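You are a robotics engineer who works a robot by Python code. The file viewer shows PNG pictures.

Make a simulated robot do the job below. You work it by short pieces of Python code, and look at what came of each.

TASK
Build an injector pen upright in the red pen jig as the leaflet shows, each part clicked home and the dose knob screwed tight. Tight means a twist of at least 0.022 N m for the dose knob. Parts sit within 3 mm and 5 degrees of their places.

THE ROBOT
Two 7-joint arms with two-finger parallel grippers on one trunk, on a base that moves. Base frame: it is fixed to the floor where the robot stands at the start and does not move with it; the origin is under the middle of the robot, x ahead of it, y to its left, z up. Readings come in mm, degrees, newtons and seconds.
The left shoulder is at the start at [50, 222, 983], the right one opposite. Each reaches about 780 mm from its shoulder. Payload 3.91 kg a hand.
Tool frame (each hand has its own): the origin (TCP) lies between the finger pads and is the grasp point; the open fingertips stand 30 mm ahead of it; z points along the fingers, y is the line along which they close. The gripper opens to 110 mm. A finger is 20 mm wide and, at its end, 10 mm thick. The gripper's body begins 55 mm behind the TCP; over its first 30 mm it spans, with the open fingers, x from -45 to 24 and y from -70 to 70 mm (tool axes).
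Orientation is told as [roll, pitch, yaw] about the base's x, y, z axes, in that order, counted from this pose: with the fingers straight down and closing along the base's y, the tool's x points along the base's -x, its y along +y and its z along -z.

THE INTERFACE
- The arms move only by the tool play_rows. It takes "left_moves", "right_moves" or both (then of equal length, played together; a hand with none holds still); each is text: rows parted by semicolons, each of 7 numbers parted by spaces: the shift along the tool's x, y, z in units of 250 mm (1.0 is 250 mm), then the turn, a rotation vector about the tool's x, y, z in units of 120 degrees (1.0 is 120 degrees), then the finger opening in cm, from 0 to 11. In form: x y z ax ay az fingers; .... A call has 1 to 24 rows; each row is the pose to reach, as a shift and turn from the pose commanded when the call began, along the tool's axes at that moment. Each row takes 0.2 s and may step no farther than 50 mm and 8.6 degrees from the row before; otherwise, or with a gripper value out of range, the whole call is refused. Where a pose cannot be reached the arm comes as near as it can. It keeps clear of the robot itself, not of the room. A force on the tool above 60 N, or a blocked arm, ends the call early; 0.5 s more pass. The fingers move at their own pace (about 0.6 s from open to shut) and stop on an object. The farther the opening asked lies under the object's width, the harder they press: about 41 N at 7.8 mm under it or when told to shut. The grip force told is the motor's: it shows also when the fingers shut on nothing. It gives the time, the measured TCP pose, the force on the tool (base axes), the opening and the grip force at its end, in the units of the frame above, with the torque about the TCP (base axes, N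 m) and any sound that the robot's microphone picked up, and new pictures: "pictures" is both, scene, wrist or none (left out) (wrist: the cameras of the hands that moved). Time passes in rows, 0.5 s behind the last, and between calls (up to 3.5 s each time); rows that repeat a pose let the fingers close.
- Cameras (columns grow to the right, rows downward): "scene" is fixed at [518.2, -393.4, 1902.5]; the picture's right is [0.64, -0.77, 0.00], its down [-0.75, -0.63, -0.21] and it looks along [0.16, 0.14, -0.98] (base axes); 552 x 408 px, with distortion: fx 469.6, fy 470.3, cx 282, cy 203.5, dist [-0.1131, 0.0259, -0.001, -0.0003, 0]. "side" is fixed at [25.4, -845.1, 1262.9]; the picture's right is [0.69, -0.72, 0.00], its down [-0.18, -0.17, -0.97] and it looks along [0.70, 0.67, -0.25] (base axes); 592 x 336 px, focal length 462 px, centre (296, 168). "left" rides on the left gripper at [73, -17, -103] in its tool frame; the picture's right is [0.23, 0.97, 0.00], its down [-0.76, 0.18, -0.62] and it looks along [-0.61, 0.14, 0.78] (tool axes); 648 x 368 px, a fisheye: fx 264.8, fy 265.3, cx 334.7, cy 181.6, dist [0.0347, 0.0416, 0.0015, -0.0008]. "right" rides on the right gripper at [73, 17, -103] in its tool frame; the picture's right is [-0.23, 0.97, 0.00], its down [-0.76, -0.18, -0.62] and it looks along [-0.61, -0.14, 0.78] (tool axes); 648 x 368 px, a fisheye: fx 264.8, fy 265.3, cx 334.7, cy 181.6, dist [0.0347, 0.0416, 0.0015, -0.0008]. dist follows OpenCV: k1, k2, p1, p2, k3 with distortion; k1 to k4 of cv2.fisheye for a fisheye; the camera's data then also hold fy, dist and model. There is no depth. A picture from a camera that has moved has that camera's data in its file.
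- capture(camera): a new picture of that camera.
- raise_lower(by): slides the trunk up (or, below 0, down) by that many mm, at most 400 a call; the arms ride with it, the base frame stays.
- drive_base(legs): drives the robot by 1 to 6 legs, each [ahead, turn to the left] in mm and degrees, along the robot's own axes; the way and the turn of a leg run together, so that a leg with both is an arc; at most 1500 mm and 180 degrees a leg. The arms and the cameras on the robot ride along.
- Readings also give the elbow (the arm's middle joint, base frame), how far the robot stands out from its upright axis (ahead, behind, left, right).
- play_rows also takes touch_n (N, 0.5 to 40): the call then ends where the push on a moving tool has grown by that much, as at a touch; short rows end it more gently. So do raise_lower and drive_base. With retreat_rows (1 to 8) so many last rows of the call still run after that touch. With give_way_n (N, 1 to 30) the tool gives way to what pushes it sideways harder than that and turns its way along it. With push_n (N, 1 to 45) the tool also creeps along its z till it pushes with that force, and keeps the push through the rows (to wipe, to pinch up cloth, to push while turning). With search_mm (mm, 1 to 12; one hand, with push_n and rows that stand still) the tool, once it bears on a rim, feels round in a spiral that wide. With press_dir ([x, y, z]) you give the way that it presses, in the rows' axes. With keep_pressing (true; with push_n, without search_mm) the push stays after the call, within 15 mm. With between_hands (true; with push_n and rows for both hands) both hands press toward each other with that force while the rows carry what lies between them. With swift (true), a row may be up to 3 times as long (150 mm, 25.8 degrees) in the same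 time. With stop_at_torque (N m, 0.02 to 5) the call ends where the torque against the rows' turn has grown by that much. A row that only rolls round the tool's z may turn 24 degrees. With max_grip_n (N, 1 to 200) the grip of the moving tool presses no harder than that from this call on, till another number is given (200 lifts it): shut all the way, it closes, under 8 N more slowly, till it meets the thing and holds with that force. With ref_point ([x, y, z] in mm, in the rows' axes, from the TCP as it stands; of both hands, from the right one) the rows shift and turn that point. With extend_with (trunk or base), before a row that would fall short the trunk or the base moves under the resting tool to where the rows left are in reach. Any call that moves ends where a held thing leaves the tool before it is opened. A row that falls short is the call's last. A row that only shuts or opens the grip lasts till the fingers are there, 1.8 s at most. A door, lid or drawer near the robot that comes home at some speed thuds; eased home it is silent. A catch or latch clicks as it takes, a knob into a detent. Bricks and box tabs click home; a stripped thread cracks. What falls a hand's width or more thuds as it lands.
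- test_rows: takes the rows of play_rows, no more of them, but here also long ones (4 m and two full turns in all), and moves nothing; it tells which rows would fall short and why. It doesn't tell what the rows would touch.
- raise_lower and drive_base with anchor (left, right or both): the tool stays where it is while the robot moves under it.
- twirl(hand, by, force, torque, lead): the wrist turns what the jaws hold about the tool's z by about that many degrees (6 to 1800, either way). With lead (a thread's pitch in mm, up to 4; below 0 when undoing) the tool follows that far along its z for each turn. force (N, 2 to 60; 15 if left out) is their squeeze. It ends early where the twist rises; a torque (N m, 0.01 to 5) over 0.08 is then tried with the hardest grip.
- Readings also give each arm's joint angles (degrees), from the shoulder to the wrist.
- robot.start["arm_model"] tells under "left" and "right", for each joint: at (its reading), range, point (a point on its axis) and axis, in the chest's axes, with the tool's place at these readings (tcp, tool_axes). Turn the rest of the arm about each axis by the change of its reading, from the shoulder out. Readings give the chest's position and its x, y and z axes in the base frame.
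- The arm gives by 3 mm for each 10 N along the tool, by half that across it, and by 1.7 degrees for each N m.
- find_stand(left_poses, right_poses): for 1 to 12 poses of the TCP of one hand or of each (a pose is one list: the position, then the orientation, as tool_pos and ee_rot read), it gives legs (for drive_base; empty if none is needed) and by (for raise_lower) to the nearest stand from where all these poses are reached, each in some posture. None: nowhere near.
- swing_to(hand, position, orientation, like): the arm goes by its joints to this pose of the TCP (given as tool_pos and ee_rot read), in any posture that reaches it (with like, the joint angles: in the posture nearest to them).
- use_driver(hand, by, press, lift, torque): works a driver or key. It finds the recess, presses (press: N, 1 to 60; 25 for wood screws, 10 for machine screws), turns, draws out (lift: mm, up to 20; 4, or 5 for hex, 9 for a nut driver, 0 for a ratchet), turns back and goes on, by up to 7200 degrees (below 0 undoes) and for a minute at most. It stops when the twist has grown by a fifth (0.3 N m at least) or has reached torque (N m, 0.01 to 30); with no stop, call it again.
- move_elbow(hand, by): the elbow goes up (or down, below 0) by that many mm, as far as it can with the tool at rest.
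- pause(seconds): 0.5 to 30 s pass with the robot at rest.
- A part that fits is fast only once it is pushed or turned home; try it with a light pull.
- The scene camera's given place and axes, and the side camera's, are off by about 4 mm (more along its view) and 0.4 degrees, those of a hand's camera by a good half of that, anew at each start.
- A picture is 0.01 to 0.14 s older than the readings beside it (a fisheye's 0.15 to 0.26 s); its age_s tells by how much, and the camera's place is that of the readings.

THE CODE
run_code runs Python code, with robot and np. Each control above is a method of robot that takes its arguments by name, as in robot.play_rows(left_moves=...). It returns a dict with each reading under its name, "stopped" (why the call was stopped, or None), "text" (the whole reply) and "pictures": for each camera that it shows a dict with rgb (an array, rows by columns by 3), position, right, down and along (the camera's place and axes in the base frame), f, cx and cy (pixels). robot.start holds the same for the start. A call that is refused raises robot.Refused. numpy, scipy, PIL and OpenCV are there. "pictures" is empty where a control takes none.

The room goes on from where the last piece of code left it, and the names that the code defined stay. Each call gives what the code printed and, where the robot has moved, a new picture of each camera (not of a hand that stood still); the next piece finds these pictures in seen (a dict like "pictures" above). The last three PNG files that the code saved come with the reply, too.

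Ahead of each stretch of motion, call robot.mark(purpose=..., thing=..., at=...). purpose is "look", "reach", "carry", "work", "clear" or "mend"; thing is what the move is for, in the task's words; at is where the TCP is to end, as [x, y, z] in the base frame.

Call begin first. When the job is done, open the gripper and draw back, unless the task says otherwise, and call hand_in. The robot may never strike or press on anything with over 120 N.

Request:
begin()

```text
The code runs in /workdir/runs/start0.
clock: 0.0
left_tool_pos: [403.5, -20.1, 1151.8]
left_ee_rot: [0.0, 0.1, 0.0]
left_force: [-0.7, 0.7, 0.5]
left_moment: [0.01, -0.04, 0.03]
left_grip_width: 110.1
left_finger_force: 0.0
left_joint angles: [140.1, -4.9, -101.4, 43.3, -42.9, 115.2, -126.0]
left_elbow: [245.3, 175.5, 1205.8]
right_tool_pos: [290.7, -280.9, 1128.2]
right_ee_rot: [0.0, 0.0, 0.1]
right_force: [-0.4, -0.8, 0.1]
right_moment: [0.02, 0.02, 0.01]
right_grip_width: 109.8
right_finger_force: 0.0
right_joint angles: [-2.8, 133.4, 43.4, 97.4, -37.1, 111.8, -142.7]
right_elbow: [71.7, -427.5, 1197.7]
trunk travel left (down, up): [-225.0, 257.0]
robot x, y, heading: [1.9, 0.6, 0.0]
stands out: [451.0, 293.0, 293.0, 504.0]
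chest position: [0.5, 0.6, 982.8]
chest axes: [[1.0, 0.0, 0.0], [0.0, 1.0, 0.0], [0.0, 0.0, 1.0]]
at 0 s; pictures: scene, right, left, side
```

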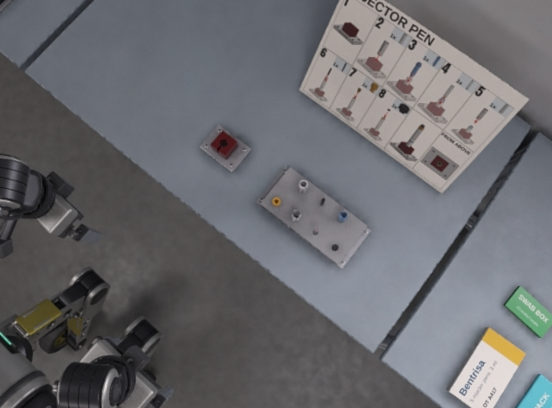

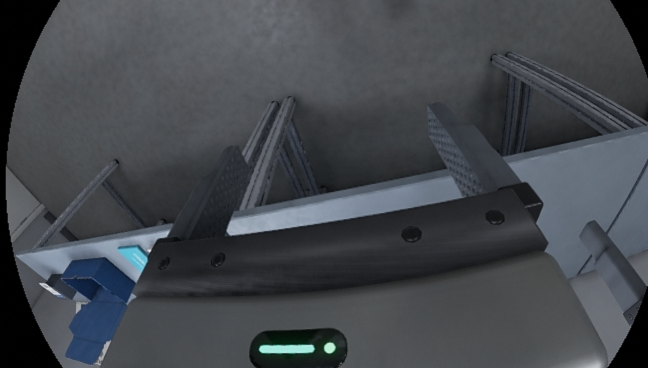

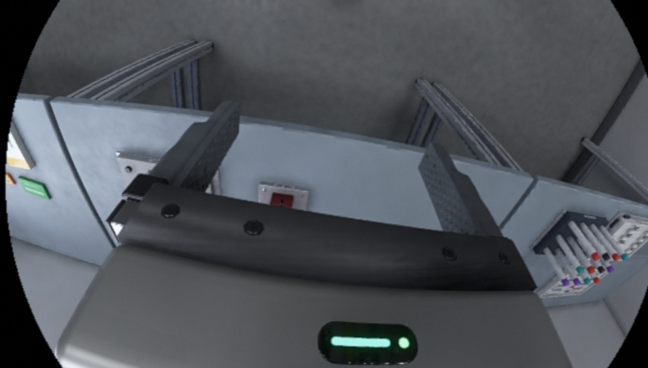

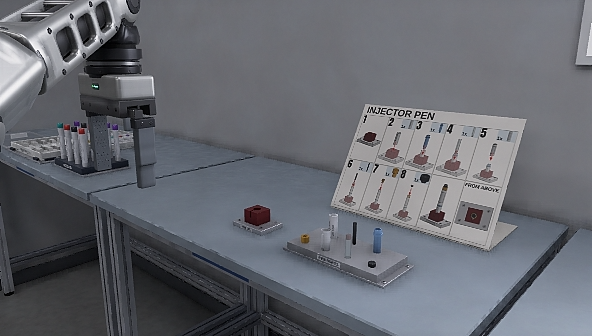

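```python
from PIL import Image
import cv2, json
S=robot.start
print(S.keys())
for k,v in S['pictures'].items():
    print(k,{a:b for a,b in v.items() if a!='rgb'})
print(S['arm_model'])
def crop(img,box,s,name):
    im=Image.fromarray(img).crop(box); im=im.resize((int(im.width*s),int(im.height*s)),Image.LANCZOS); im.save(name)
crop(S['pictures']['side']['rgb'],(335,95,535,255),6,'a.png')
crop(S['pictures']['side']['rgb'],(225,190,425,300),6,'b.png')
crop(S['pictures']['scene']['rgb'],(290,0,540,200),5,'c.png')
```

```text
dict_keys(['stopped', 'text', 'clock', 'left_tool_pos', 'left_ee_rot', 'left_force', 'left_moment', 'left_grip_width', 'left_finger_force', 'left_joint angles', 'left_elbow', 'right_tool_pos', 'right_ee_rot', 'right_force', 'right_moment', 'right_grip_width', 'right_finger_force', 'right_joint angles', 'right_elbow', 'trunk travel left (down, up)', 'robot x, y, heading', 'stands out', 'chest position', 'chest axes', 'pictures', 'arm_model'])
scene {'position': array([ 518.2, -393.4, 1902.5]), 'right': array([ 0.6425, -0.7663,  0.    ]), 'down': array([-0.7487, -0.6277, -0.2133]), 'along': array([ 0.1635,  0.137 , -0.977 ]), 'f': 469.6, 'cx': 282.0, 'cy': 203.5, 'fy': 470.3, 'dist': array([-0.1131,  0.0259, -0.001 , -0.0003,  0.    ]), 'model': 'radial', 'age_s': 0.109}
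right {'position': array([ 219.1, -262.8, 1231.9]), 'right': array([0.2257, 0.9742, 0.0017]), 'down': array([ 0.7613, -0.1774,  0.6236]), 'along': array([ 0.6078, -0.1394, -0.7818]), 'f': 264.8, 'cx': 334.7, 'cy': 181.6, 'fy': 265.3, 'dist': array([ 0.0347,  0.0416,  0.0015, -0.0008]), 'model': 'fisheye', 'age_s': 0.182}
left {'position': array([ 329.5,  -37.4, 1254.8]), 'right': array([-0.2261,  0.9741, -0.0025]), 'down': array([0.7622, 0.1785, 0.6222]), 'along': array([ 0.6065,  0.1388, -0.7828]), 'f': 264.8, 'cx': 334.7, 'cy': 181.6, 'fy': 265.3, 'dist': array([ 0.0347,  0.0416,  0.0015, -0.0008]), 'model': 'fisheye', 'age_s': 0.192}
side {'position': array([  25.4, -845.1, 1262.9]), 'right': array([ 0.6932, -0.7207,  0.    ]), 'down': array([-0.1791, -0.1722, -0.9686]), 'along': array([ 0.6981,  0.6715, -0.2485]), 'f': 461.6, 'cx': 296.0, 'cy': 168.0, 'age_s': 0.097}
{'left': {'at': [140.08, -4.86, -101.4, 43.28, -42.92, 115.16, -126.05], 'range': [[-66.0, 170.0], [-23.0, 147.0], [-147.0, 147.0], [2.0, 144.0], [-164.0, 164.0], [-115.0, 115.0], [-172.0, 172.0]], 'point': [[50.0, 157.8, 0.0], [50.0, 222.2, 0.0], [107.1, 214.7, 68.2], [242.2, 177.5, 223.6], [298.7, 123.2, 276.1], [403.0, -20.1, 359.5], [403.0, -20.1, 304.5]], 'axis': [[0.0, -1.0, 0.0], [-0.767, 0.0, 0.6417], [-0.6393, 0.0847, -0.7642], [0.7626, 0.1969, -0.6162], [-0.5328, 0.7313, -0.4257], [0.8082, 0.5889, 0.0], [-0.0004, 0.0005, 1.0]], 'slides': [False, False, False, False, False, False, False], 'tcp': [403.1, -20.2, 169.5], 'tool_axes': [[-1.0, -0.0005, -0.0004], [-0.0005, 1.0, -0.0005], [0.0004, -0.0005, -1.0]]}, 'right': {'at': [-2.79, 133.42, 43.45, 97.37, -37.11, 111.79, -142.74], 'range': [[-66.0, 170.0], [-23.0, 147.0], [-147.0, 147.0], [2.0, 144.0], [-164.0, 164.0], [-115.0, 115.0], [-172.0, 172.0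]], 'point': [[50.0, -157.8, 0.0], [50.0, -222.2, 0.0], [53.0, -287.1, 61.3], [75.0, -428.9, 213.6], [145.6, -390.3, 262.7], [290.4, -280.3, 335.4], [290.4, -280.3, 280.4]], 'axis': [[0.0, -1.0, 0.0], [-0.9988, 0.0, 0.0487], [0.0335, -0.7263, 0.6866], [-0.6612, 0.499, 0.5602], [0.739, 0.5619, 0.3717], [-0.6053, 0.796, 0.0001], [0.0004, 0.0004, -1.0]], 'slides': [False, False, False, False, False, False, False], 'tcp': [290.4, -280.2, 145.4], 'tool_axes': [[-1.0, 0.0002, -0.0004], [0.0002, 1.0, 0.0004], [0.0004, 0.0004, -1.0]]}}
at 0 s; pictures: a.png, b.png, c.png
```

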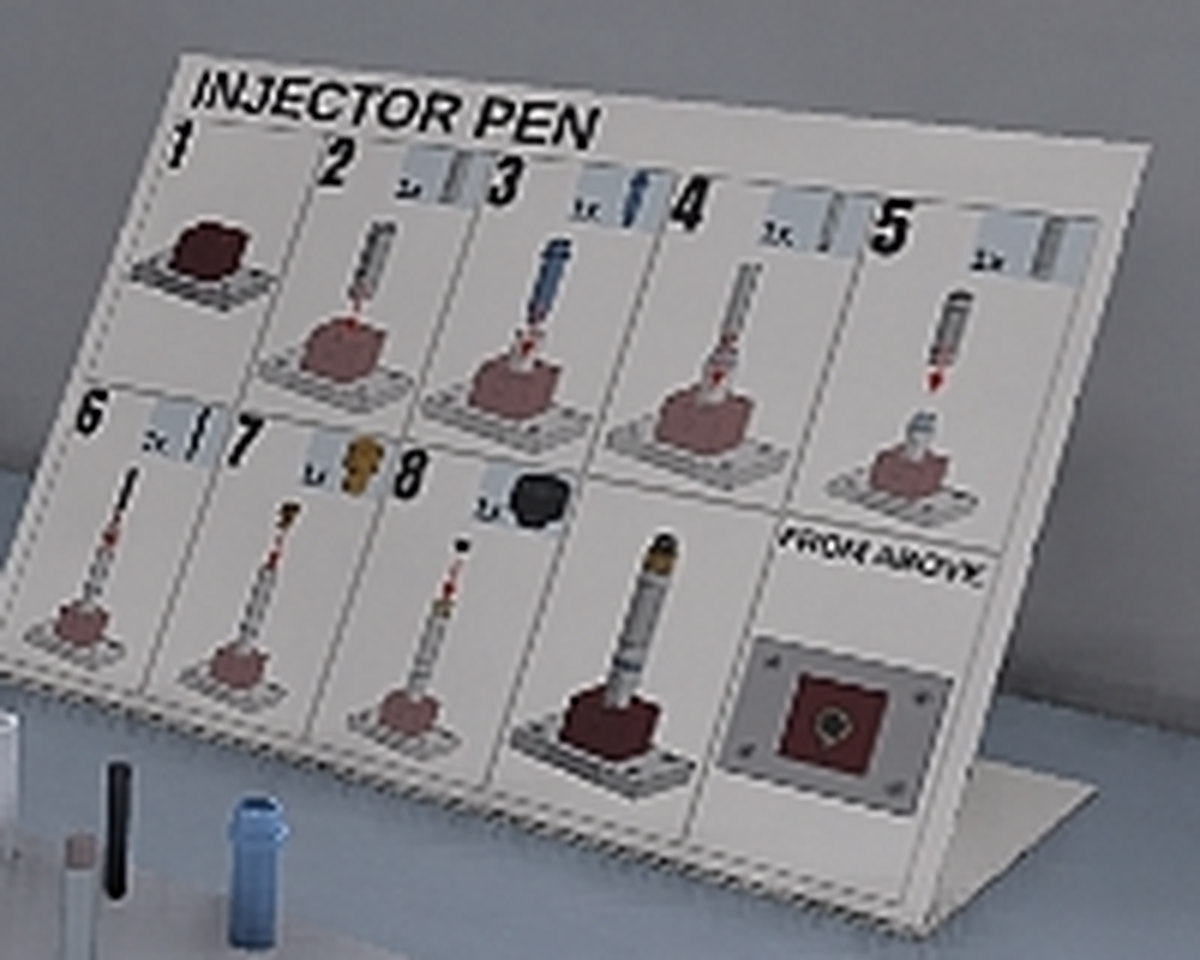

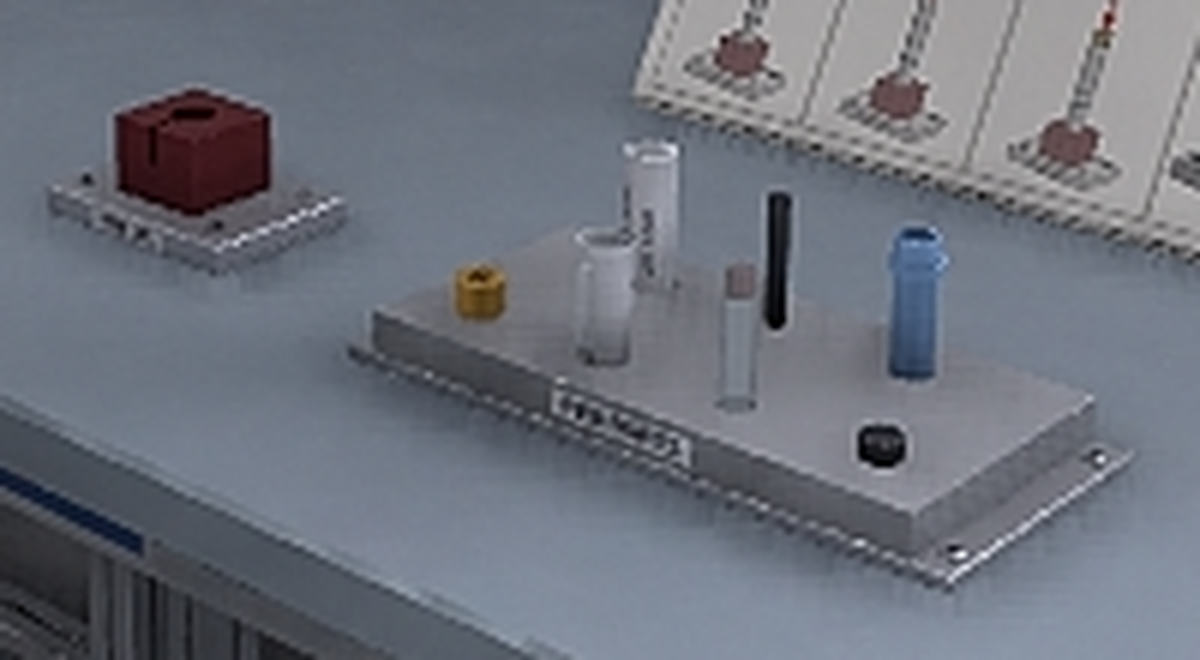

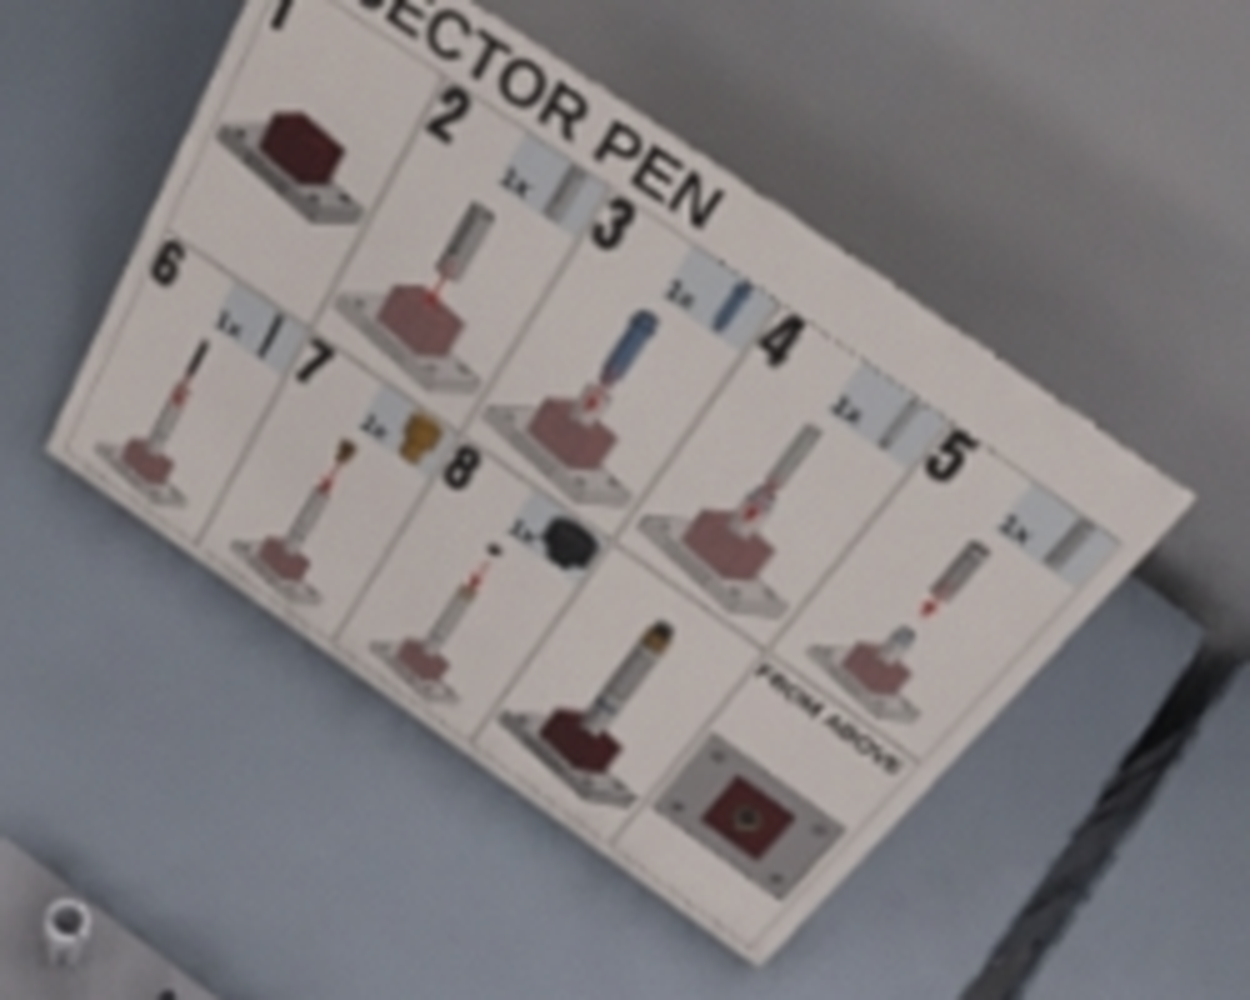

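```python
def avg(cam,n=8):
    ps=[robot.capture(camera=cam) for _ in range(n)]
    p=dict(ps[-1]['pictures'][cam])
    p['rgb']=np.mean([q['pictures'][cam]['rgb'].astype(float) for q in ps],0).round().astype(np.uint8)
    return p
sc0=avg('scene',12); sd0=avg('side',12)
def crop(img,box,s,name,gain=1.0,gamma=1.0):
    a=np.clip(((img.astype(float)/255)**gamma)*gain,0,1)*255
    im=Image.fromarray(a.astype(np.uint8)).crop(box); im=im.resize((int(im.width*s),int(im.height*s)),Image.BICUBIC); im.save(name)
crop(sc0['rgb'],(190,115,380,275),7,'a.png',1.3)
crop(sd0['rgb'],(280,205,420,295),9,'b.png',1.3)
crop(sd0['rgb'],(225,195,295,245),16,'c.png',1.5)
print(robot.capture(camera='scene')['text'])
```

```text
taken
at 0 s; pictures: a.png, b.png, c.png
```

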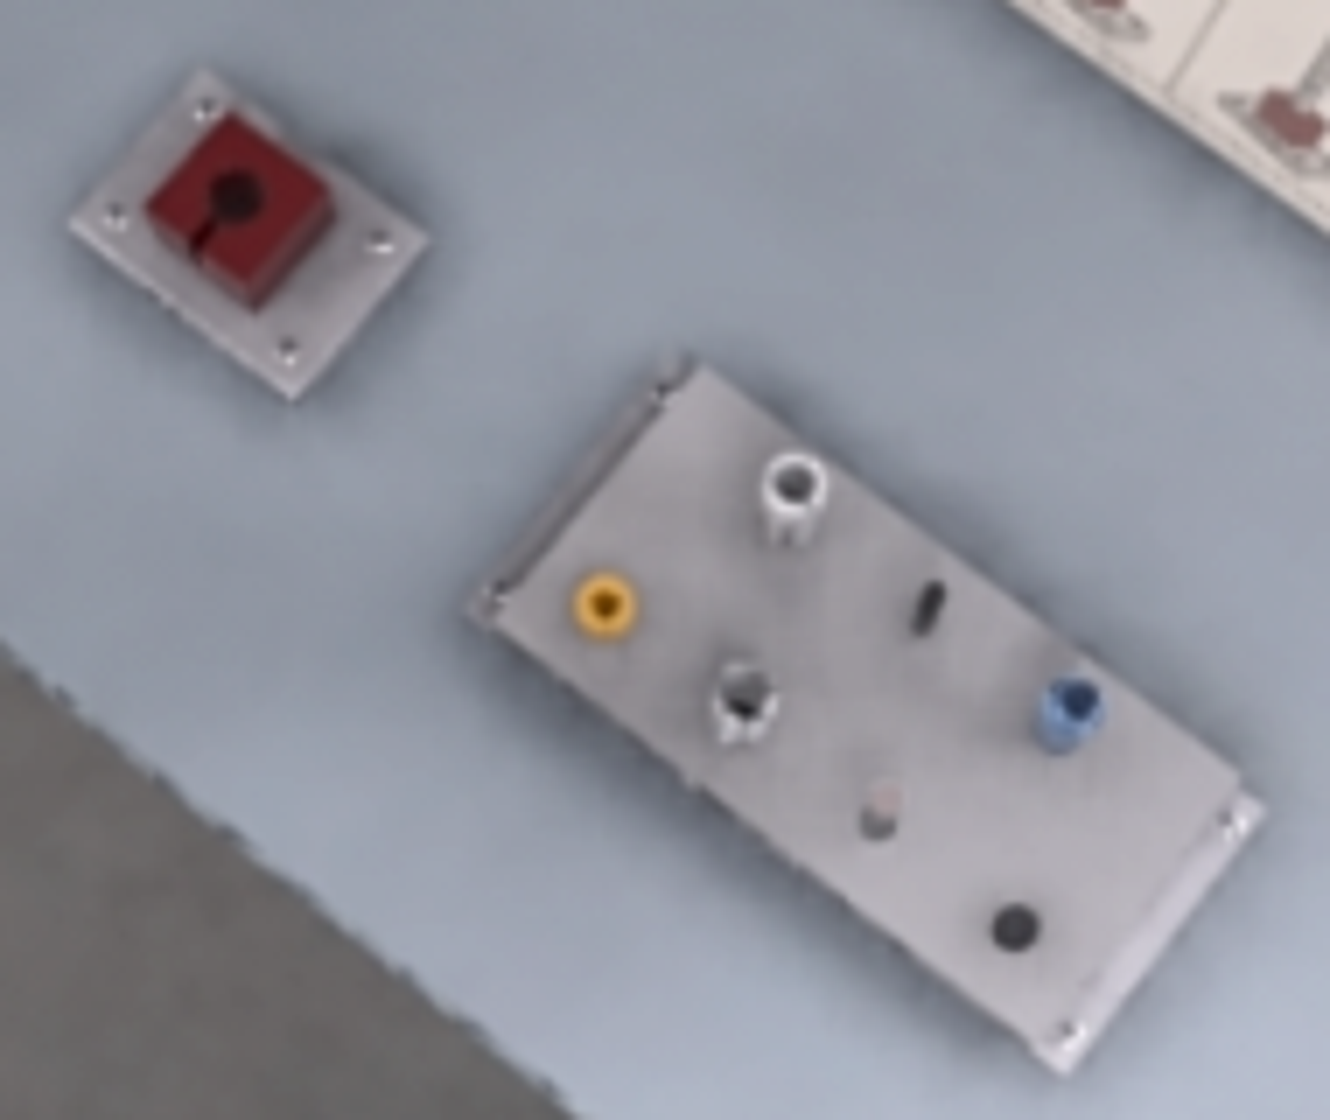

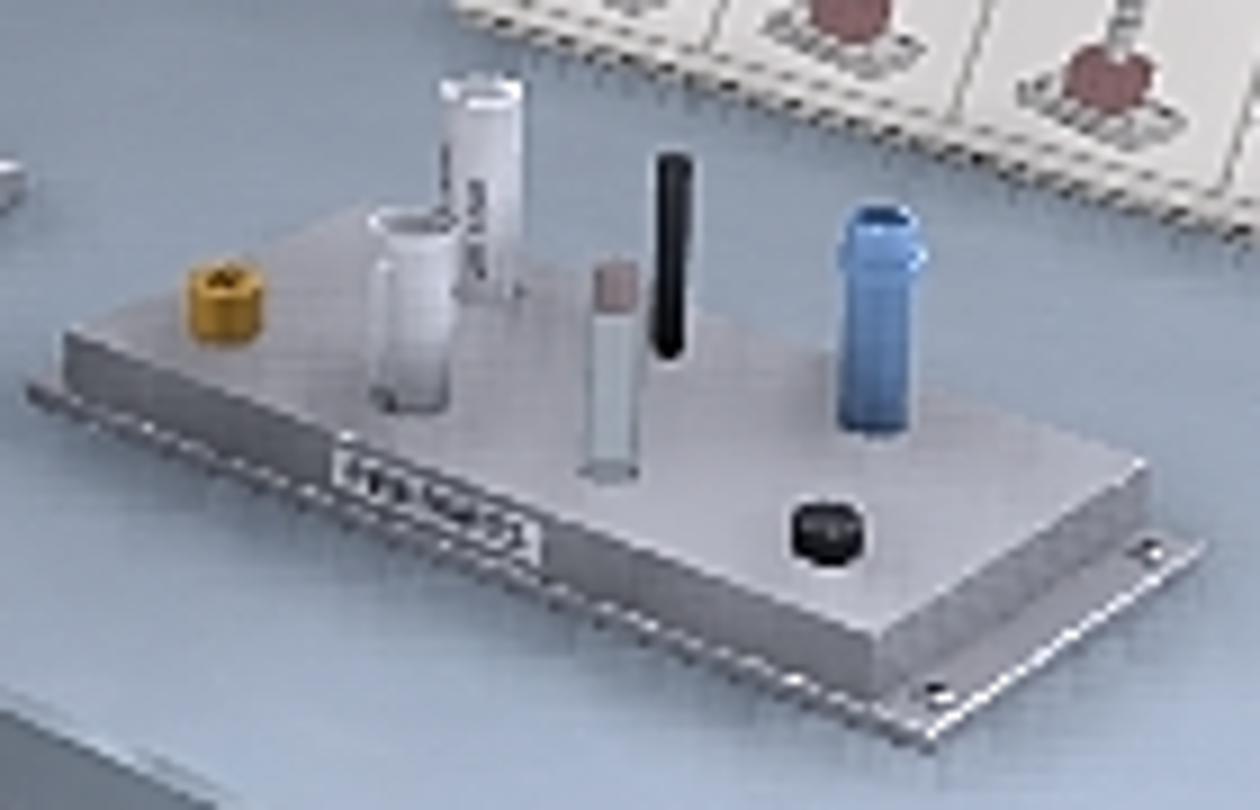

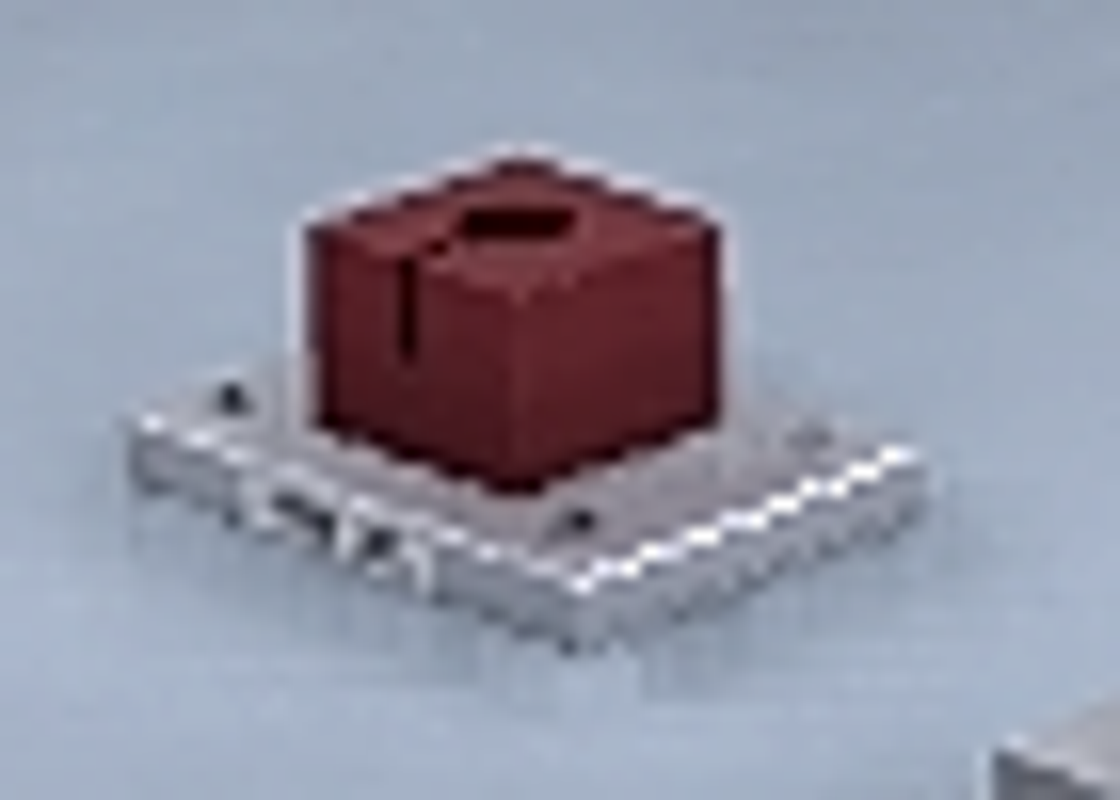

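```python
from scipy.spatial.transform import Rotation as Rot
def ray(p,u,v):
    fy=p.get('fy',p['f'])
    K=np.array([[p['f'],0,p['cx']],[0,fy,p['cy']],[0,0,1.]])
    pt=np.array([[[u,v]]],float)
    m=p.get('model')
    if m=='fisheye': x,y=cv2.fisheye.undistortPoints(pt,K,np.array(p['dist'],float))[0,0]
    elif m=='radial': x,y=cv2.undistortPoints(pt,K,np.array(p['dist'],float))[0,0]
    else: x,y=(u-p['cx'])/p['f'],(v-p['cy'])/fy
    d=x*np.array(p['right'])+y*np.array(p['down'])+np.array(p['along'])
    return np.array(p['position'],float),d/np.linalg.norm(d)
def proj(p,P):
    P=np.atleast_2d(np.array(P,float))-np.array(p['position'])
    c=np.stack([P@np.array(p['right']),P@np.array(p['down']),P@np.array(p['along'])],1)
    fy=p.get('fy',p['f']); m=p.get('model')
    if m=='fisheye':
        r=np.hypot(c[:,0],c[:,1]); th=np.arctan2(r,c[:,2]); k=p['dist']
        td=th*(1+k[0]*th**2+k[1]*th**4+k[2]*th**6+k[3]*th**8)
        x=c[:,0]/np.maximum(r,1e-9)*td; y=c[:,1]/np.maximum(r,1e-9)*td
    else:
        x=c[:,0]/c[:,2]; y=c[:,1]/c[:,2]
        if m=='radial':
            k1,k2,p1,p2,k3=p['dist']; r2=x*x+y*y; g=1+k1*r2+k2*r2**2+k3*r2**3
            x,y=x*g+2*p1*x*y+p2*(r2+2*x*x), y*g+p1*(r2+2*y*y)+2*p2*x*y
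    return np.stack([x*p['f']+p['cx'],y*fy+p['cy']],1)
def tri(*rs):
    A=np.zeros((3,3));b=np.zeros(3)
    for o,d in rs:
        M=np.eye(3)-np.outer(d,d);A+=M;b+=M@o
    X=np.linalg.solve(A,b)
    return X,[round(float(np.linalg.norm(np.cross(X-o,d))),1) for o,d in rs]
def onz(r,z):
    o,d=r; return o+d*(z-o[2])/d[2]
A=lambda u,v:ray(sc0,190+u/7-.5,115+v/7-.5)
B=lambda u,v:ray(sd0,280+u/9-.5,205+v/9-.5)
C=lambda u,v:ray(sd0,225+u/16-.5,195+v/16-.5)
pts={'jig hole':(A(236,196),C(518,222)),
'jig c left':(A(146,206),C(308,232)),'jig c near':(A(250,293),C(518,290)),'jig c right':(A(333,196),C(722,220)),'jig c far':(A(231,109),C(520,160)),
'plate near':(A(293,400),C(580,585)),'plate left':(A(68,224),C(130,420)),'plate right':(A(430,238),C(925,450)),
'knob':(A(605,603),B(226,275)),'cap':(A(745,692),B(414,222)),'body':(A(795,483),B(482,90)),'rod':(A(935,590),B(675,157)),
'blue':(A(1080,696),B(882,214)),'cart':(A(885,798),B(616,266)),'button':(A(1016,926),B(828,518)),
'tray near':(A(1040,1050),B(875,635)),'tray left':(A(492,612),B(64,333)),'tray right':(A(1243,775),B(1148,462)),
'flange near':(A(1065,1075),B(930,738)),'flange right':(A(1267,808),B(1205,543)),
'cartb':(A(878,822),B(610,472)),'rodb':(A(923,626),B(668,352))}
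for k,(a,b) in pts.items():
    X,e=tri(a,b);print(k,X.round(1),e)
crop(sd0['rgb'],(375,112,450,175),15,'a.png',1.3)
crop(sd0['rgb'],(440,120,520,185),15,'b.png',1.3)
crop(sd0['rgb'],(335,155,505,250),8,'c.png',1.3)
```

```text
jig hole [708.6 -59.8 898. ] [0.5, 0.5]
jig c left [687.  -38.6 896.7] [1.3, 1.3]
jig c near [686.5 -85.4 899.5] [0.8, 0.8]
jig c right [728.1 -84.  899.3] [1.0, 1.0]
jig c far [729.4 -37.9 897.3] [1.3, 1.3]
plate near [ 674.3 -110.5  864.9] [0.2, 0.2]
plate left [671.8 -12.1 864.3] [0.2, 0.2]
plate right [ 745.3 -108.2  864.8] [0.5, 0.5]
knob [ 684.  -236.7  888.7] [0.2, 0.2]
cap [ 685.7 -291.7  916.7] [0.2, 0.2]
body [ 744.5 -262.6  924.7] [0.3, 0.3]
rod [ 746.9 -316.8  921.8] [0.1, 0.1]
blue [ 749.3 -371.4  922.4] [0.1, 0.1]
cart [ 687.3 -345.8  921.4] [0.3, 0.3]
button [ 689.1 -400.8  881. ] [0.2, 0.2]
tray near [ 664.2 -430.5  874.5] [0.5, 0.5]
tray left [ 660.6 -207.9  872.9] [0.8, 0.8]
tray right [ 774.3 -426.   872.9] [0.3, 0.3]
flange near [ 666.  -442.6  855.9] [0.0, 0.0]
flange right [ 774.9 -439.7  858.2] [0.4, 0.4]
cartb [ 687.7 -346.2  873.9] [0.3, 0.3]
rodb [ 746.1 -317.4  874.5] [0.1, 0.1]
at 0 s; pictures: a.png, b.png, c.png
```

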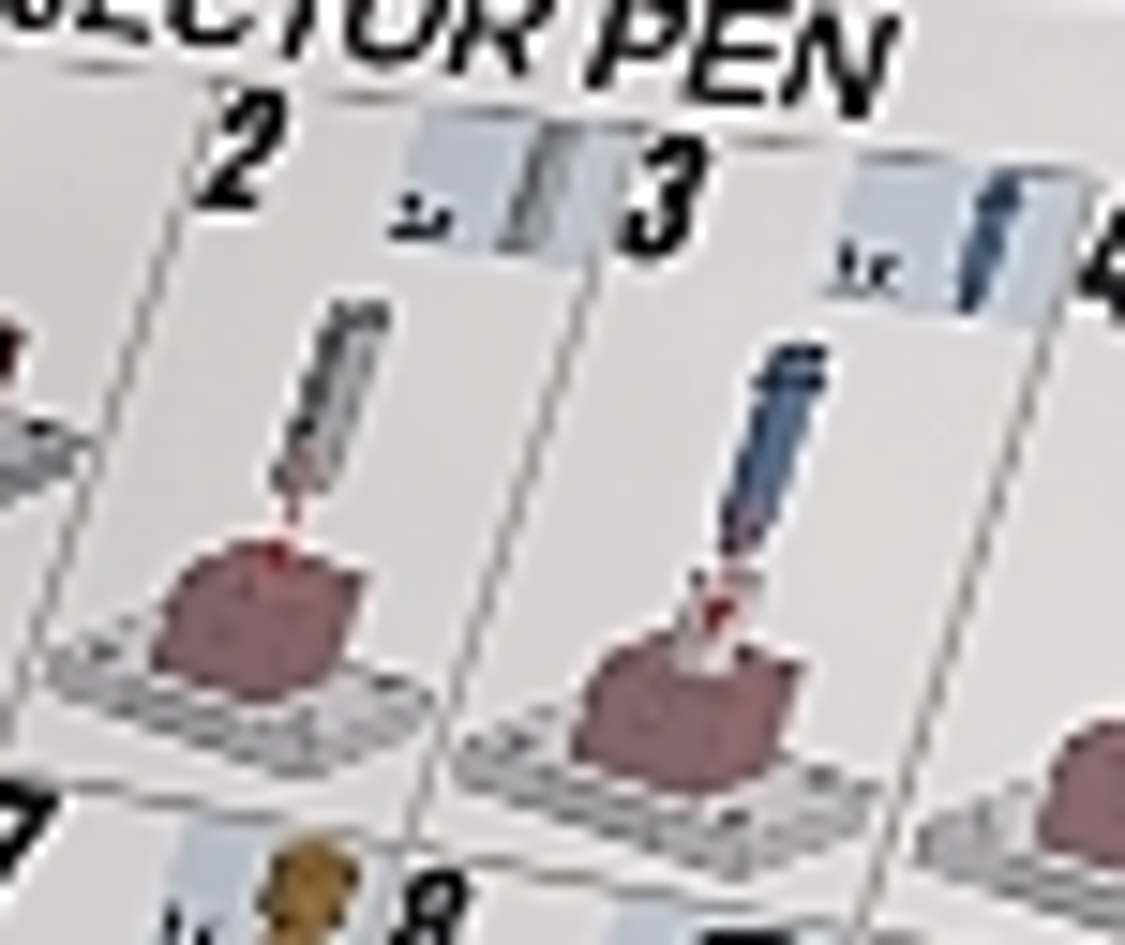

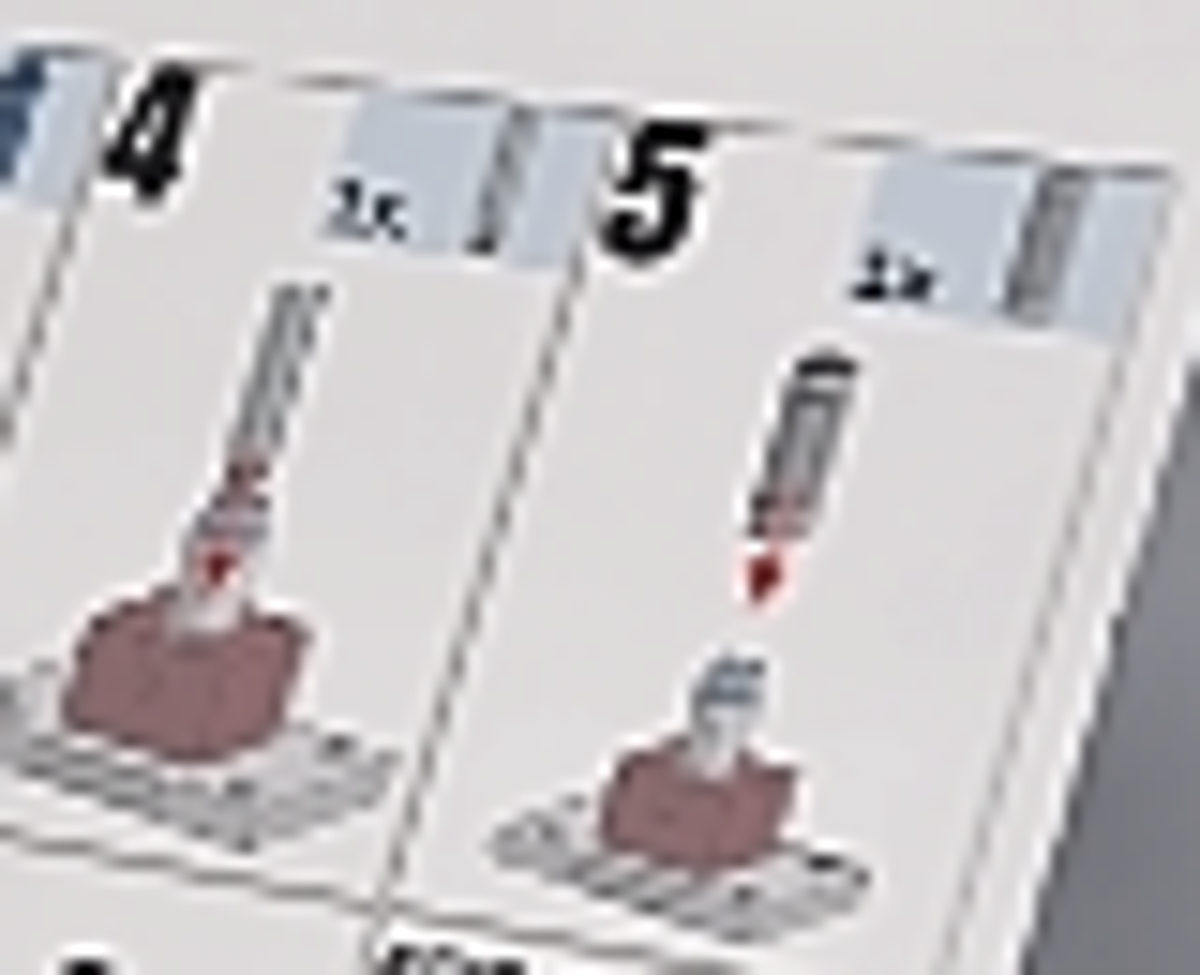

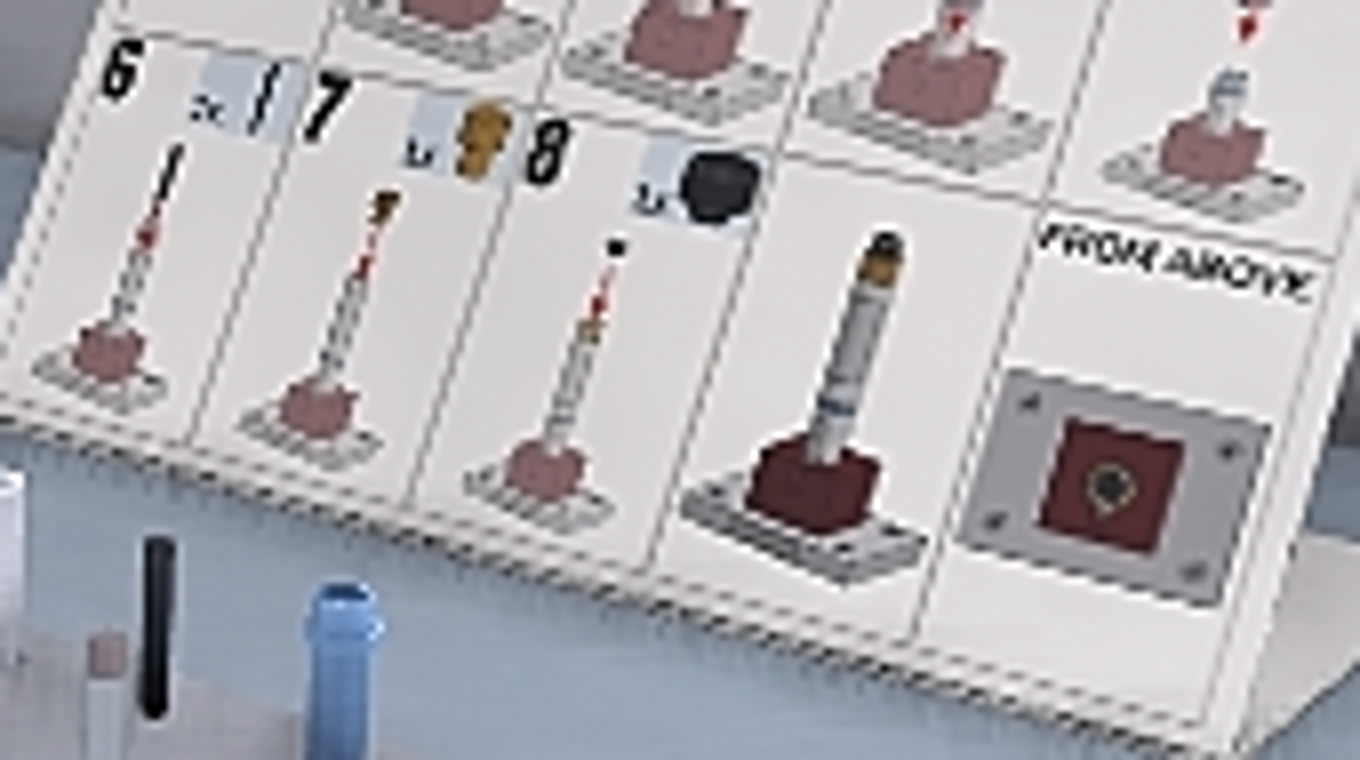

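```python
for uv in [(25,72),(190,207),(270,273),(378,358)]:
    print('edge',onz(ray(sc0,*uv),854).round())
print('leaflet',[tri(ray(sc0,*a),ray(sd0,*b)) for a,b in [((299,89),(331,205)),((441,193),(489,251)),((528,99),(527,119))]])
poses=[[686,-292,930,0,0,0],[749,-371,930,0,0,0],[689,-401,905,0,0,0],[749,-371,1010,0,0,0],[709,-60,930,0,0,0],[709,-60,1100,0,0,0],[747,-317,1050,0,0,0]]
print(robot.find_stand(right_poses=poses))
# kinematic model
AM=S['arm_model']
def fk(hand,q):
    m=AM[hand]; R=np.eye(3); t=np.zeros(3); pts=[]
    for i in range(7):
        a=np.array(m['axis'][i]);p=np.array(m['point'][i])
        pts.append(R@p+t)
        Ri=Rot.from_rotvec(a/np.linalg.norm(a)*np.radians(q[i]-m['at'][i])).as_matrix()
        t=t+R@(p-Ri@p); R=R@Ri
    return R@np.array(m['tcp'])+t, R@np.array(m['tool_axes']).T, pts
print(fk('right',AM['right']['at'])[:2])
```

```text
edge [535. 474. 854.]
edge [552. -90. 854.]
edge [ 556. -327.  854.]
edge [ 565. -626.  854.]
leaflet [(array([936.71799276, -97.5040105 , 858.93656154]), [0.9, 0.9]), (array([ 951.62358272, -515.18613811,  852.74405809]), [1.2, 1.2]), (array([1101.16702571, -510.16504041, 1114.69634956]), [2.2, 2.2])]
{'stopped': None, 'text': 'legs: [[0.0, 14.0], [309.2, 0.0], [0.0, -14.0]]\nby: 100.0', 'legs': [[0.0, 14.0], [309.2, 0.0], [0.0, -14.0]], 'by': 100.0, 'pictures': {}}
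(array([ 290.4, -280.2,  145.4]), array([[-1.e+00,  2.e-04,  4.e-04],
       [ 2.e-04,  1.e+00,  4.e-04],
       [-4.e-04,  4.e-04, -1.e+00]]))
at 0 s; pictures: scene, side
```

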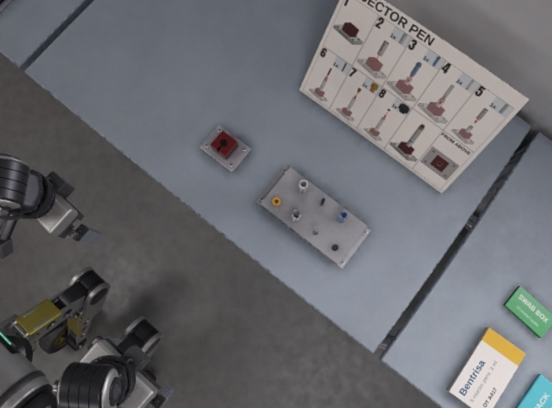

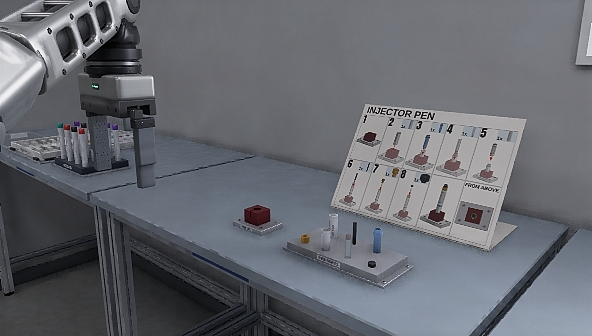

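```python
from scipy.optimize import least_squares
R0=np.diag([-1.,1,-1])
def Rof(rpy): return Rot.from_euler('xyz',rpy,degrees=True).as_matrix()@R0
def ik(hand,P,R,chest,q0,w=0.02):
    rg=np.array(AM[hand]['range']); mid=rg.mean(1); half=(rg[:,1]-rg[:,0])/2
    def f(q):
        p,r,_=fk(hand,q)
        return np.r_[p+chest-P, Rot.from_matrix(r@R.T).as_rotvec()*300, w*20*((q-mid)/half)**3]
    s=least_squares(f,np.clip(q0,rg[:,0]+.1,rg[:,1]-.1),bounds=(rg[:,0],rg[:,1]))
    return s.x,np.linalg.norm(s.fun[:6])
qR=np.array(AM['right']['at'])
for bx in (200,230,250):
  for up in (100,180,240):
    print('bx',bx,'up',up)
    for p in [poses[1],poses[2],poses[4],poses[5]]:
        q,e=ik('right',np.array(p[:3]),R0,np.array([bx,0,983+up]),qR)
        print('   ',p[:3],q.round(),round(e,1),(fk('right',q)[2][3]+[bx,0,983+up]).round())
```

```text
bx 200 up 100
    [749, -371, 930] [ -64.  140.   45.   62.  -59.   77. -170.] 0.0 [ 468. -404. 1175.]
    [689, -401, 905] [ -54.  129.   35.   80.  -63.   70. -167.] 0.0 [ 418. -447. 1183.]
    [709, -60, 930] [ -66.  147.   67.   98.  -72.   71. -121.] 80.7 [ 490. -369. 1181.]
    [709, -60, 1100] [ -65.  147.   90.   88.  -70.   95. -122.] 87.7 [ 486. -367. 1193.]
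bx 200 up 180
    [749, -371, 930] [ -66.  145.   29.   65.  -48.   61. -172.] 6.4 [ 484. -386. 1248.]
    [689, -401, 905] [ -64.  131.   32.   78.  -62.   59. -167.] 0.0 [ 441. -439. 1237.]
    [709, -60, 930] [ -66.  147.   56.  102.  -74.   58. -121.] 99.9 [ 491. -370. 1258.]
    [709, -60, 1100] [ -66.  147.   80.   93.  -70.   85. -122.] 76.3 [ 489. -368. 1266.]
bx 200 up 240
    [749, -371, 930] [ -66.  147.   19.   72.  -43.   48. -172.] 30.0 [ 489. -379. 1309.]
    [689, -401, 905] [ -66.  141.   16.   78.  -48.   43. -172.] 11.0 [ 472. -406. 1301.]
    [709, -60, 930] [ -66.  147.   48.  104.  -76.   49. -120.] 123.2 [ 491. -372. 1316.]
    [709, -60, 1100] [ -66.  147.   71.   96.  -71.   75. -122.] 77.2 [ 490. -368. 1323.]
bx 230 up 100
    [749, -371, 930] [ -58.  135.   41.   73.  -61.   75. -165.] 0.0 [ 473. -424. 1187.]
    [689, -401, 905] [ -48.  124.   31.   89.  -66.   70. -163.] 0.0 [ 423. -462. 1188.]
    [709, -60, 930] [ -66.  147.   68.  101.  -72.   72. -117.] 66.8 [ 520. -369. 1182.]
    [709, -60, 1100] [ -64.  147.   90.   92.  -68.   96. -119.] 73.9 [ 514. -367. 1198.]
bx 230 up 180
    [749, -371, 930] [ -66.  136.   37.   73.  -60.   63. -166.] 0.0 [ 491. -419. 1240.]
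    [689, -401, 905] [ -58.  127.   28.   87.  -66.   57. -163.] 0.0 [ 449. -454. 1246.]
    [709, -60, 930] [ -66.  147.   56.  105.  -75.   58. -117.] 86.6 [ 521. -370. 1258.]
    [709, -60, 1100] [ -66.  147.   81.   96.  -70.   86. -118.] 62.3 [ 519. -368. 1266.]
bx 230 up 240
    [749, -371, 930] [ -66.  147.   18.   74.  -43.   47. -172.] 9.7 [ 518. -381. 1308.]
    [689, -401, 905] [ -66.  134.   21.   83.  -59.   45. -167.] 0.0 [ 480. -433. 1292.]
    [709, -60, 930] [ -66.  147.   48.  108.  -78.   49. -116.] 110.5 [ 521. -372. 1316.]
    [709, -60, 1100] [ -66.  147.   72.  100.  -71.   77. -118.] 63.2 [ 520. -368. 1323.]
bx 250 up 100
    [749, -371, 930] [ -54.  132.   39.   80.  -62.   74. -163.] 0.0 [ 477. -436. 1192.]
    [689, -401, 905] [ -44.  121.   28.   94.  -68.   70. -161.] 0.0 [ 425. -472. 1188.]
    [709, -60, 930] [ -66.  147.   68.  104.  -73.   72. -115.] 58.3 [ 540. -369. 1182.]
    [709, -60, 1100] [ -63.  147.   90.   94.  -66.   96. -116.] 65.4 [ 531. -367. 1203.]
bx 250 up 180
    [749, -371, 930] [ -62.  134.   35.   80.  -62.   62. -163.] 0.0 [ 497. -430. 1247.]
    [689, -401, 905] [ -55.  124.   25.   93.  -69.   56. -161.] 0.0 [ 453. -463. 1249.]
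    [709, -60, 930] [ -66.  147.   57.  108.  -76.   59. -114.] 78.5 [ 541. -370. 1258.]
    [709, -60, 1100] [ -66.  147.   82.   99.  -70.   87. -115.] 53.8 [ 539. -368. 1266.]
bx 250 up 240
    [749, -371, 930] [ -66.  143.   21.   77.  -48.   48. -170.] 0.0 [ 528. -396. 1304.]
    [689, -401, 905] [ -65.  128.   24.   89.  -67.   47. -162.] 0.0 [ 480. -451. 1287.]
    [709, -60, 930] [ -66.  147.   48.  110.  -79.   49. -113.] 102.9 [ 541. -372. 1316.]
    [709, -60, 1100] [ -66.  147.   73.  102.  -71.   77. -115.] 54.7 [ 540. -368. 1323.]
at 0 s; pictures: none, as the robot has not moved
```

```python
rng=np.random.default_rng(0)
rg=np.array(AM['right']['range'])
for bx,up in [(230,100),(260,180)]:
  ch=np.array([bx,0,983+up])
  for p in [poses[0],poses[4]]:
    sols=[]
    for t in range(25):
        q,e=ik('right',np.array(p[:3]),R0,ch,rng.uniform(rg[:,0],rg[:,1]))
        if e<0.5 and not any(np.abs(q-s).max()<8 for s in sols): sols.append(q)
    print(bx,up,p[:3])
    for q in sols: print('    ',q.round(),(fk('right',q)[2][3]+ch).round())
```

```text
230 100 [686, -292, 930]
     [ 131.  -23.  141.   98. -129.  -60.  -47.] [ 500. -117. 1255.]
     [ -50.  132.   40.   98.  -65.   71. -145.] [ 450. -433. 1208.]
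     [ 102.   58.  -99.   98.  -83.   90. -140.] [ 453. -463. 1117.]
     [-50. 132.  40.  98. 115. -71.  35.] [ 450. -433. 1208.]
     [132. -22. 143.  98.  49.  58. 135.] [ 498. -124. 1261.]
     [101.  58. -98.  98.  96. -91.  40.] [ 453. -463. 1114.]
230 100 [709, -60, 930]
     [101.  20. -98.  85. 101. -86.  63.] [ 561. -308. 1134.]
     [ 103.   20. -102.   85.  -77.   84. -117.] [ 560. -306. 1144.]
260 180 [686, -292, 930]
     [126. -21. 147. 106.  59.  46. 125.] [ 549. -127. 1314.]
     [  88.   62.  -95.  106.  -93.   83. -136.] [ 466. -476. 1155.]
     [ 85.  62. -92. 106.  86. -85.  44.] [ 466. -476. 1148.]
     [ 125.  -21.  147.  106. -120.  -46.  -55.] [ 549. -126. 1313.]
     [-54. 132.  33. 106. 107. -57.  41.] [ 487. -438. 1270.]
260 180 [709, -60, 930]
     [  93.   23. -102.   93.  -88.   79. -110.] [ 592. -318. 1174.]
     [ 90.  23. -98.  93.  90. -82.  70.] [ 592. -321. 1161.]
at 0 s; pictures: none, as the robot has not moved
```

```python
qg=np.array([102,58,-99,98,-83,90,-140.])
for bx,up in [(230,140),(250,140)]:
    ch=np.array([bx,0,983+up]);print(bx,up)
    for p in poses:
        q,e=ik('right',np.array(p[:3]),R0,ch,qg)
        print('   ',p[:3],q.round(),round(e,1),(fk('right',q)[2][3]+ch).round())
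ch=np.array([240,0,983+140])
q1,e=ik('right',np.array([686,-292,1060]),R0,ch,qg);print(q1.round())
for t in np.linspace(0,1,9):
    p,r,pts=fk('right',qR+(q1-qR)*t);print((p+ch).round(),r[:,2].round(2),(pts[3]+ch).round())
CAM={'left':(np.array([73,-17,-103.]),np.array([[.2261,.9741,0],[-.7622,.1785,-.6222],[-.6065,.1388,.7828]])),}
def camat(hand,P,R):
    s=S['pictures'][hand]; Rs=Rof(S[hand+'_ee_rot']); Ps=np.array(S[hand+'_tool_pos'])
    p={k:v for k,v in s.items() if k!='rgb'}
    p['position']=P+R@Rs.T@(s['position']-Ps)
    for k in('right','down','along'): p[k]=R@Rs.T@s[k]
    return p
axis=np.array([[709,-60,z] for z in (880,930,1000,1060)])
qL=np.array(AM['left']['at'])
for P,rpy in [((690,170,1020),(0,0,0)),((690,150,1020),(-40,0,0)),((680,140,1000),(-55,0,-10)),((680,125,1010),(0,-70,-75)),((660,120,1000),(0,-75,-70))]:
    R=Rof(rpy);c=camat('left',np.array(P),R);q,e=ik('left',np.array(P),R,ch,qL)
    print(P,rpy,R[:,2].round(2),c['position'].round(),proj(c,axis).round().tolist(),q.round(),round(e,1))
```

```text
230 140
    [686, -292, 930] [  95.   58.  -98.   99.  -88.   86. -139.] 0.0 [ 455. -464. 1137.]
    [749, -371, 930] [  94.   54.  -97.   74.  -87.   87. -160.] 0.0 [ 472. -450. 1133.]
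    [689, -401, 905] [  88.   67.  -93.   89.  -91.   85. -158.] 0.0 [ 415. -488. 1118.]
    [749, -371, 1010] [ 106.   52. -101.   72.  -82.   95. -161.] 0.0 [ 471. -445. 1173.]
    [709, -60, 930] [  98.   20. -101.   85.  -82.   82. -116.] 0.0 [ 564. -307. 1157.]
    [709, -60, 1100] [ 119.   17. -102.   75.  -62.   94. -124.] 0.0 [ 536. -289. 1261.]
    [747, -317, 1050] [ 112.   47. -103.   74.  -77.   97. -154.] 0.0 [ 483. -427. 1200.]
250 140
    [686, -292, 930] [  95.   61.  -97.  104.  -88.   87. -137.] 0.0 [ 461. -473. 1135.]
    [749, -371, 930] [  94.   58.  -96.   80.  -87.   87. -157.] 0.0 [ 476. -463. 1133.]
    [689, -401, 905] [  87.   71.  -91.   94.  -91.   86. -157.] 0.0 [ 417. -496. 1116.]
    [749, -371, 1010] [ 107.   56. -101.   78.  -82.   95. -158.] 0.0 [ 475. -458. 1171.]
    [709, -60, 930] [  98.   22. -102.   91.  -82.   81. -113.] 0.0 [ 581. -315. 1161.]
    [709, -60, 1100] [ 120.   19. -102.   81.  -62.   93. -120.] 0.0 [ 551. -300. 1265.]
    [747, -317, 1050] [ 113.   51. -103.   81.  -77.   97. -151.] 0.0 [ 489. -440. 1199.]
[ 117.   56. -103.   96.  -74.   98. -140.]
[ 530. -280. 1268.] [ 0.  0. -1.] [ 315. -429. 1337.]
[ 523. -359. 1254.] [ 0.09  0.13 -0.99] [ 271. -465. 1295.]
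[ 521. -415. 1214.] [ 0.14  0.26 -0.95] [ 251. -493. 1242.]
[ 535. -439. 1161.] [ 0.15  0.38 -0.91] [ 258. -511. 1188.]
[ 566. -429. 1112.] [ 0.12  0.47 -0.88] [ 287. -520. 1145.]
[ 603. -394. 1076.] [ 0.05  0.48 -0.87] [ 333. -517. 1123.]
[ 638. -349. 1057.] [-0.02  0.41 -0.91] [ 383. -505. 1127.]
[ 665. -310. 1052.] [-0.04  0.25 -0.97] [ 427. -485. 1155.]
[ 686. -292. 1060.] [ 0.  0. -1.] [ 455. -458. 1203.]
(690, 170, 1020) (0, 0, 0) [ 0.  0. -1.] [ 616.  153. 1123.] [[120.0, 70.0], [87.0, 87.0], [25.0, 122.0], [-47.0, 171.0]] [ 111.   40. -102.   98.  -74.   90. -124.] 0.0
(690, 150, 1020) (-40, 0, 0) [ 0.   -0.64 -0.77] [ 616.  203. 1110.] [[279.0, 63.0], [247.0, 66.0], [191.0, 74.0], [133.0, 85.0]] [  79.   54.  -67.  100.  -66.   76. -136.] 0.0
(680, 140, 1000) (-55, 0, -10) [-0.14 -0.81 -0.57] [ 620.  226. 1073.] [[316.0, 106.0], [282.0, 109.0], [226.0, 115.0], [172.0, 122.0]] [  57.   49.  -46.   96.  -62.   82. -150.] 0.0
(680, 125, 1010) (0, -70, -75) [ 0.24 -0.91 -0.34] [632. 238. 975.] [[330.0, 12.0], [321.0, 54.0], [308.0, 114.0], [298.0, 163.0]] [ 126.   56. -146.  113. -158.  -29. -115.] 0.0
(660, 120, 1000) (0, -75, -70) [ 0.33 -0.91 -0.26] [603. 225. 955.] [[336.0, 5.0], [326.0, 48.0], [313.0, 109.0], [303.0, 158.0]] [ 117.   65. -138.  121. -154.  -20. -125.] 0.0
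at 0 s; pictures: none, as the robot has not moved
```

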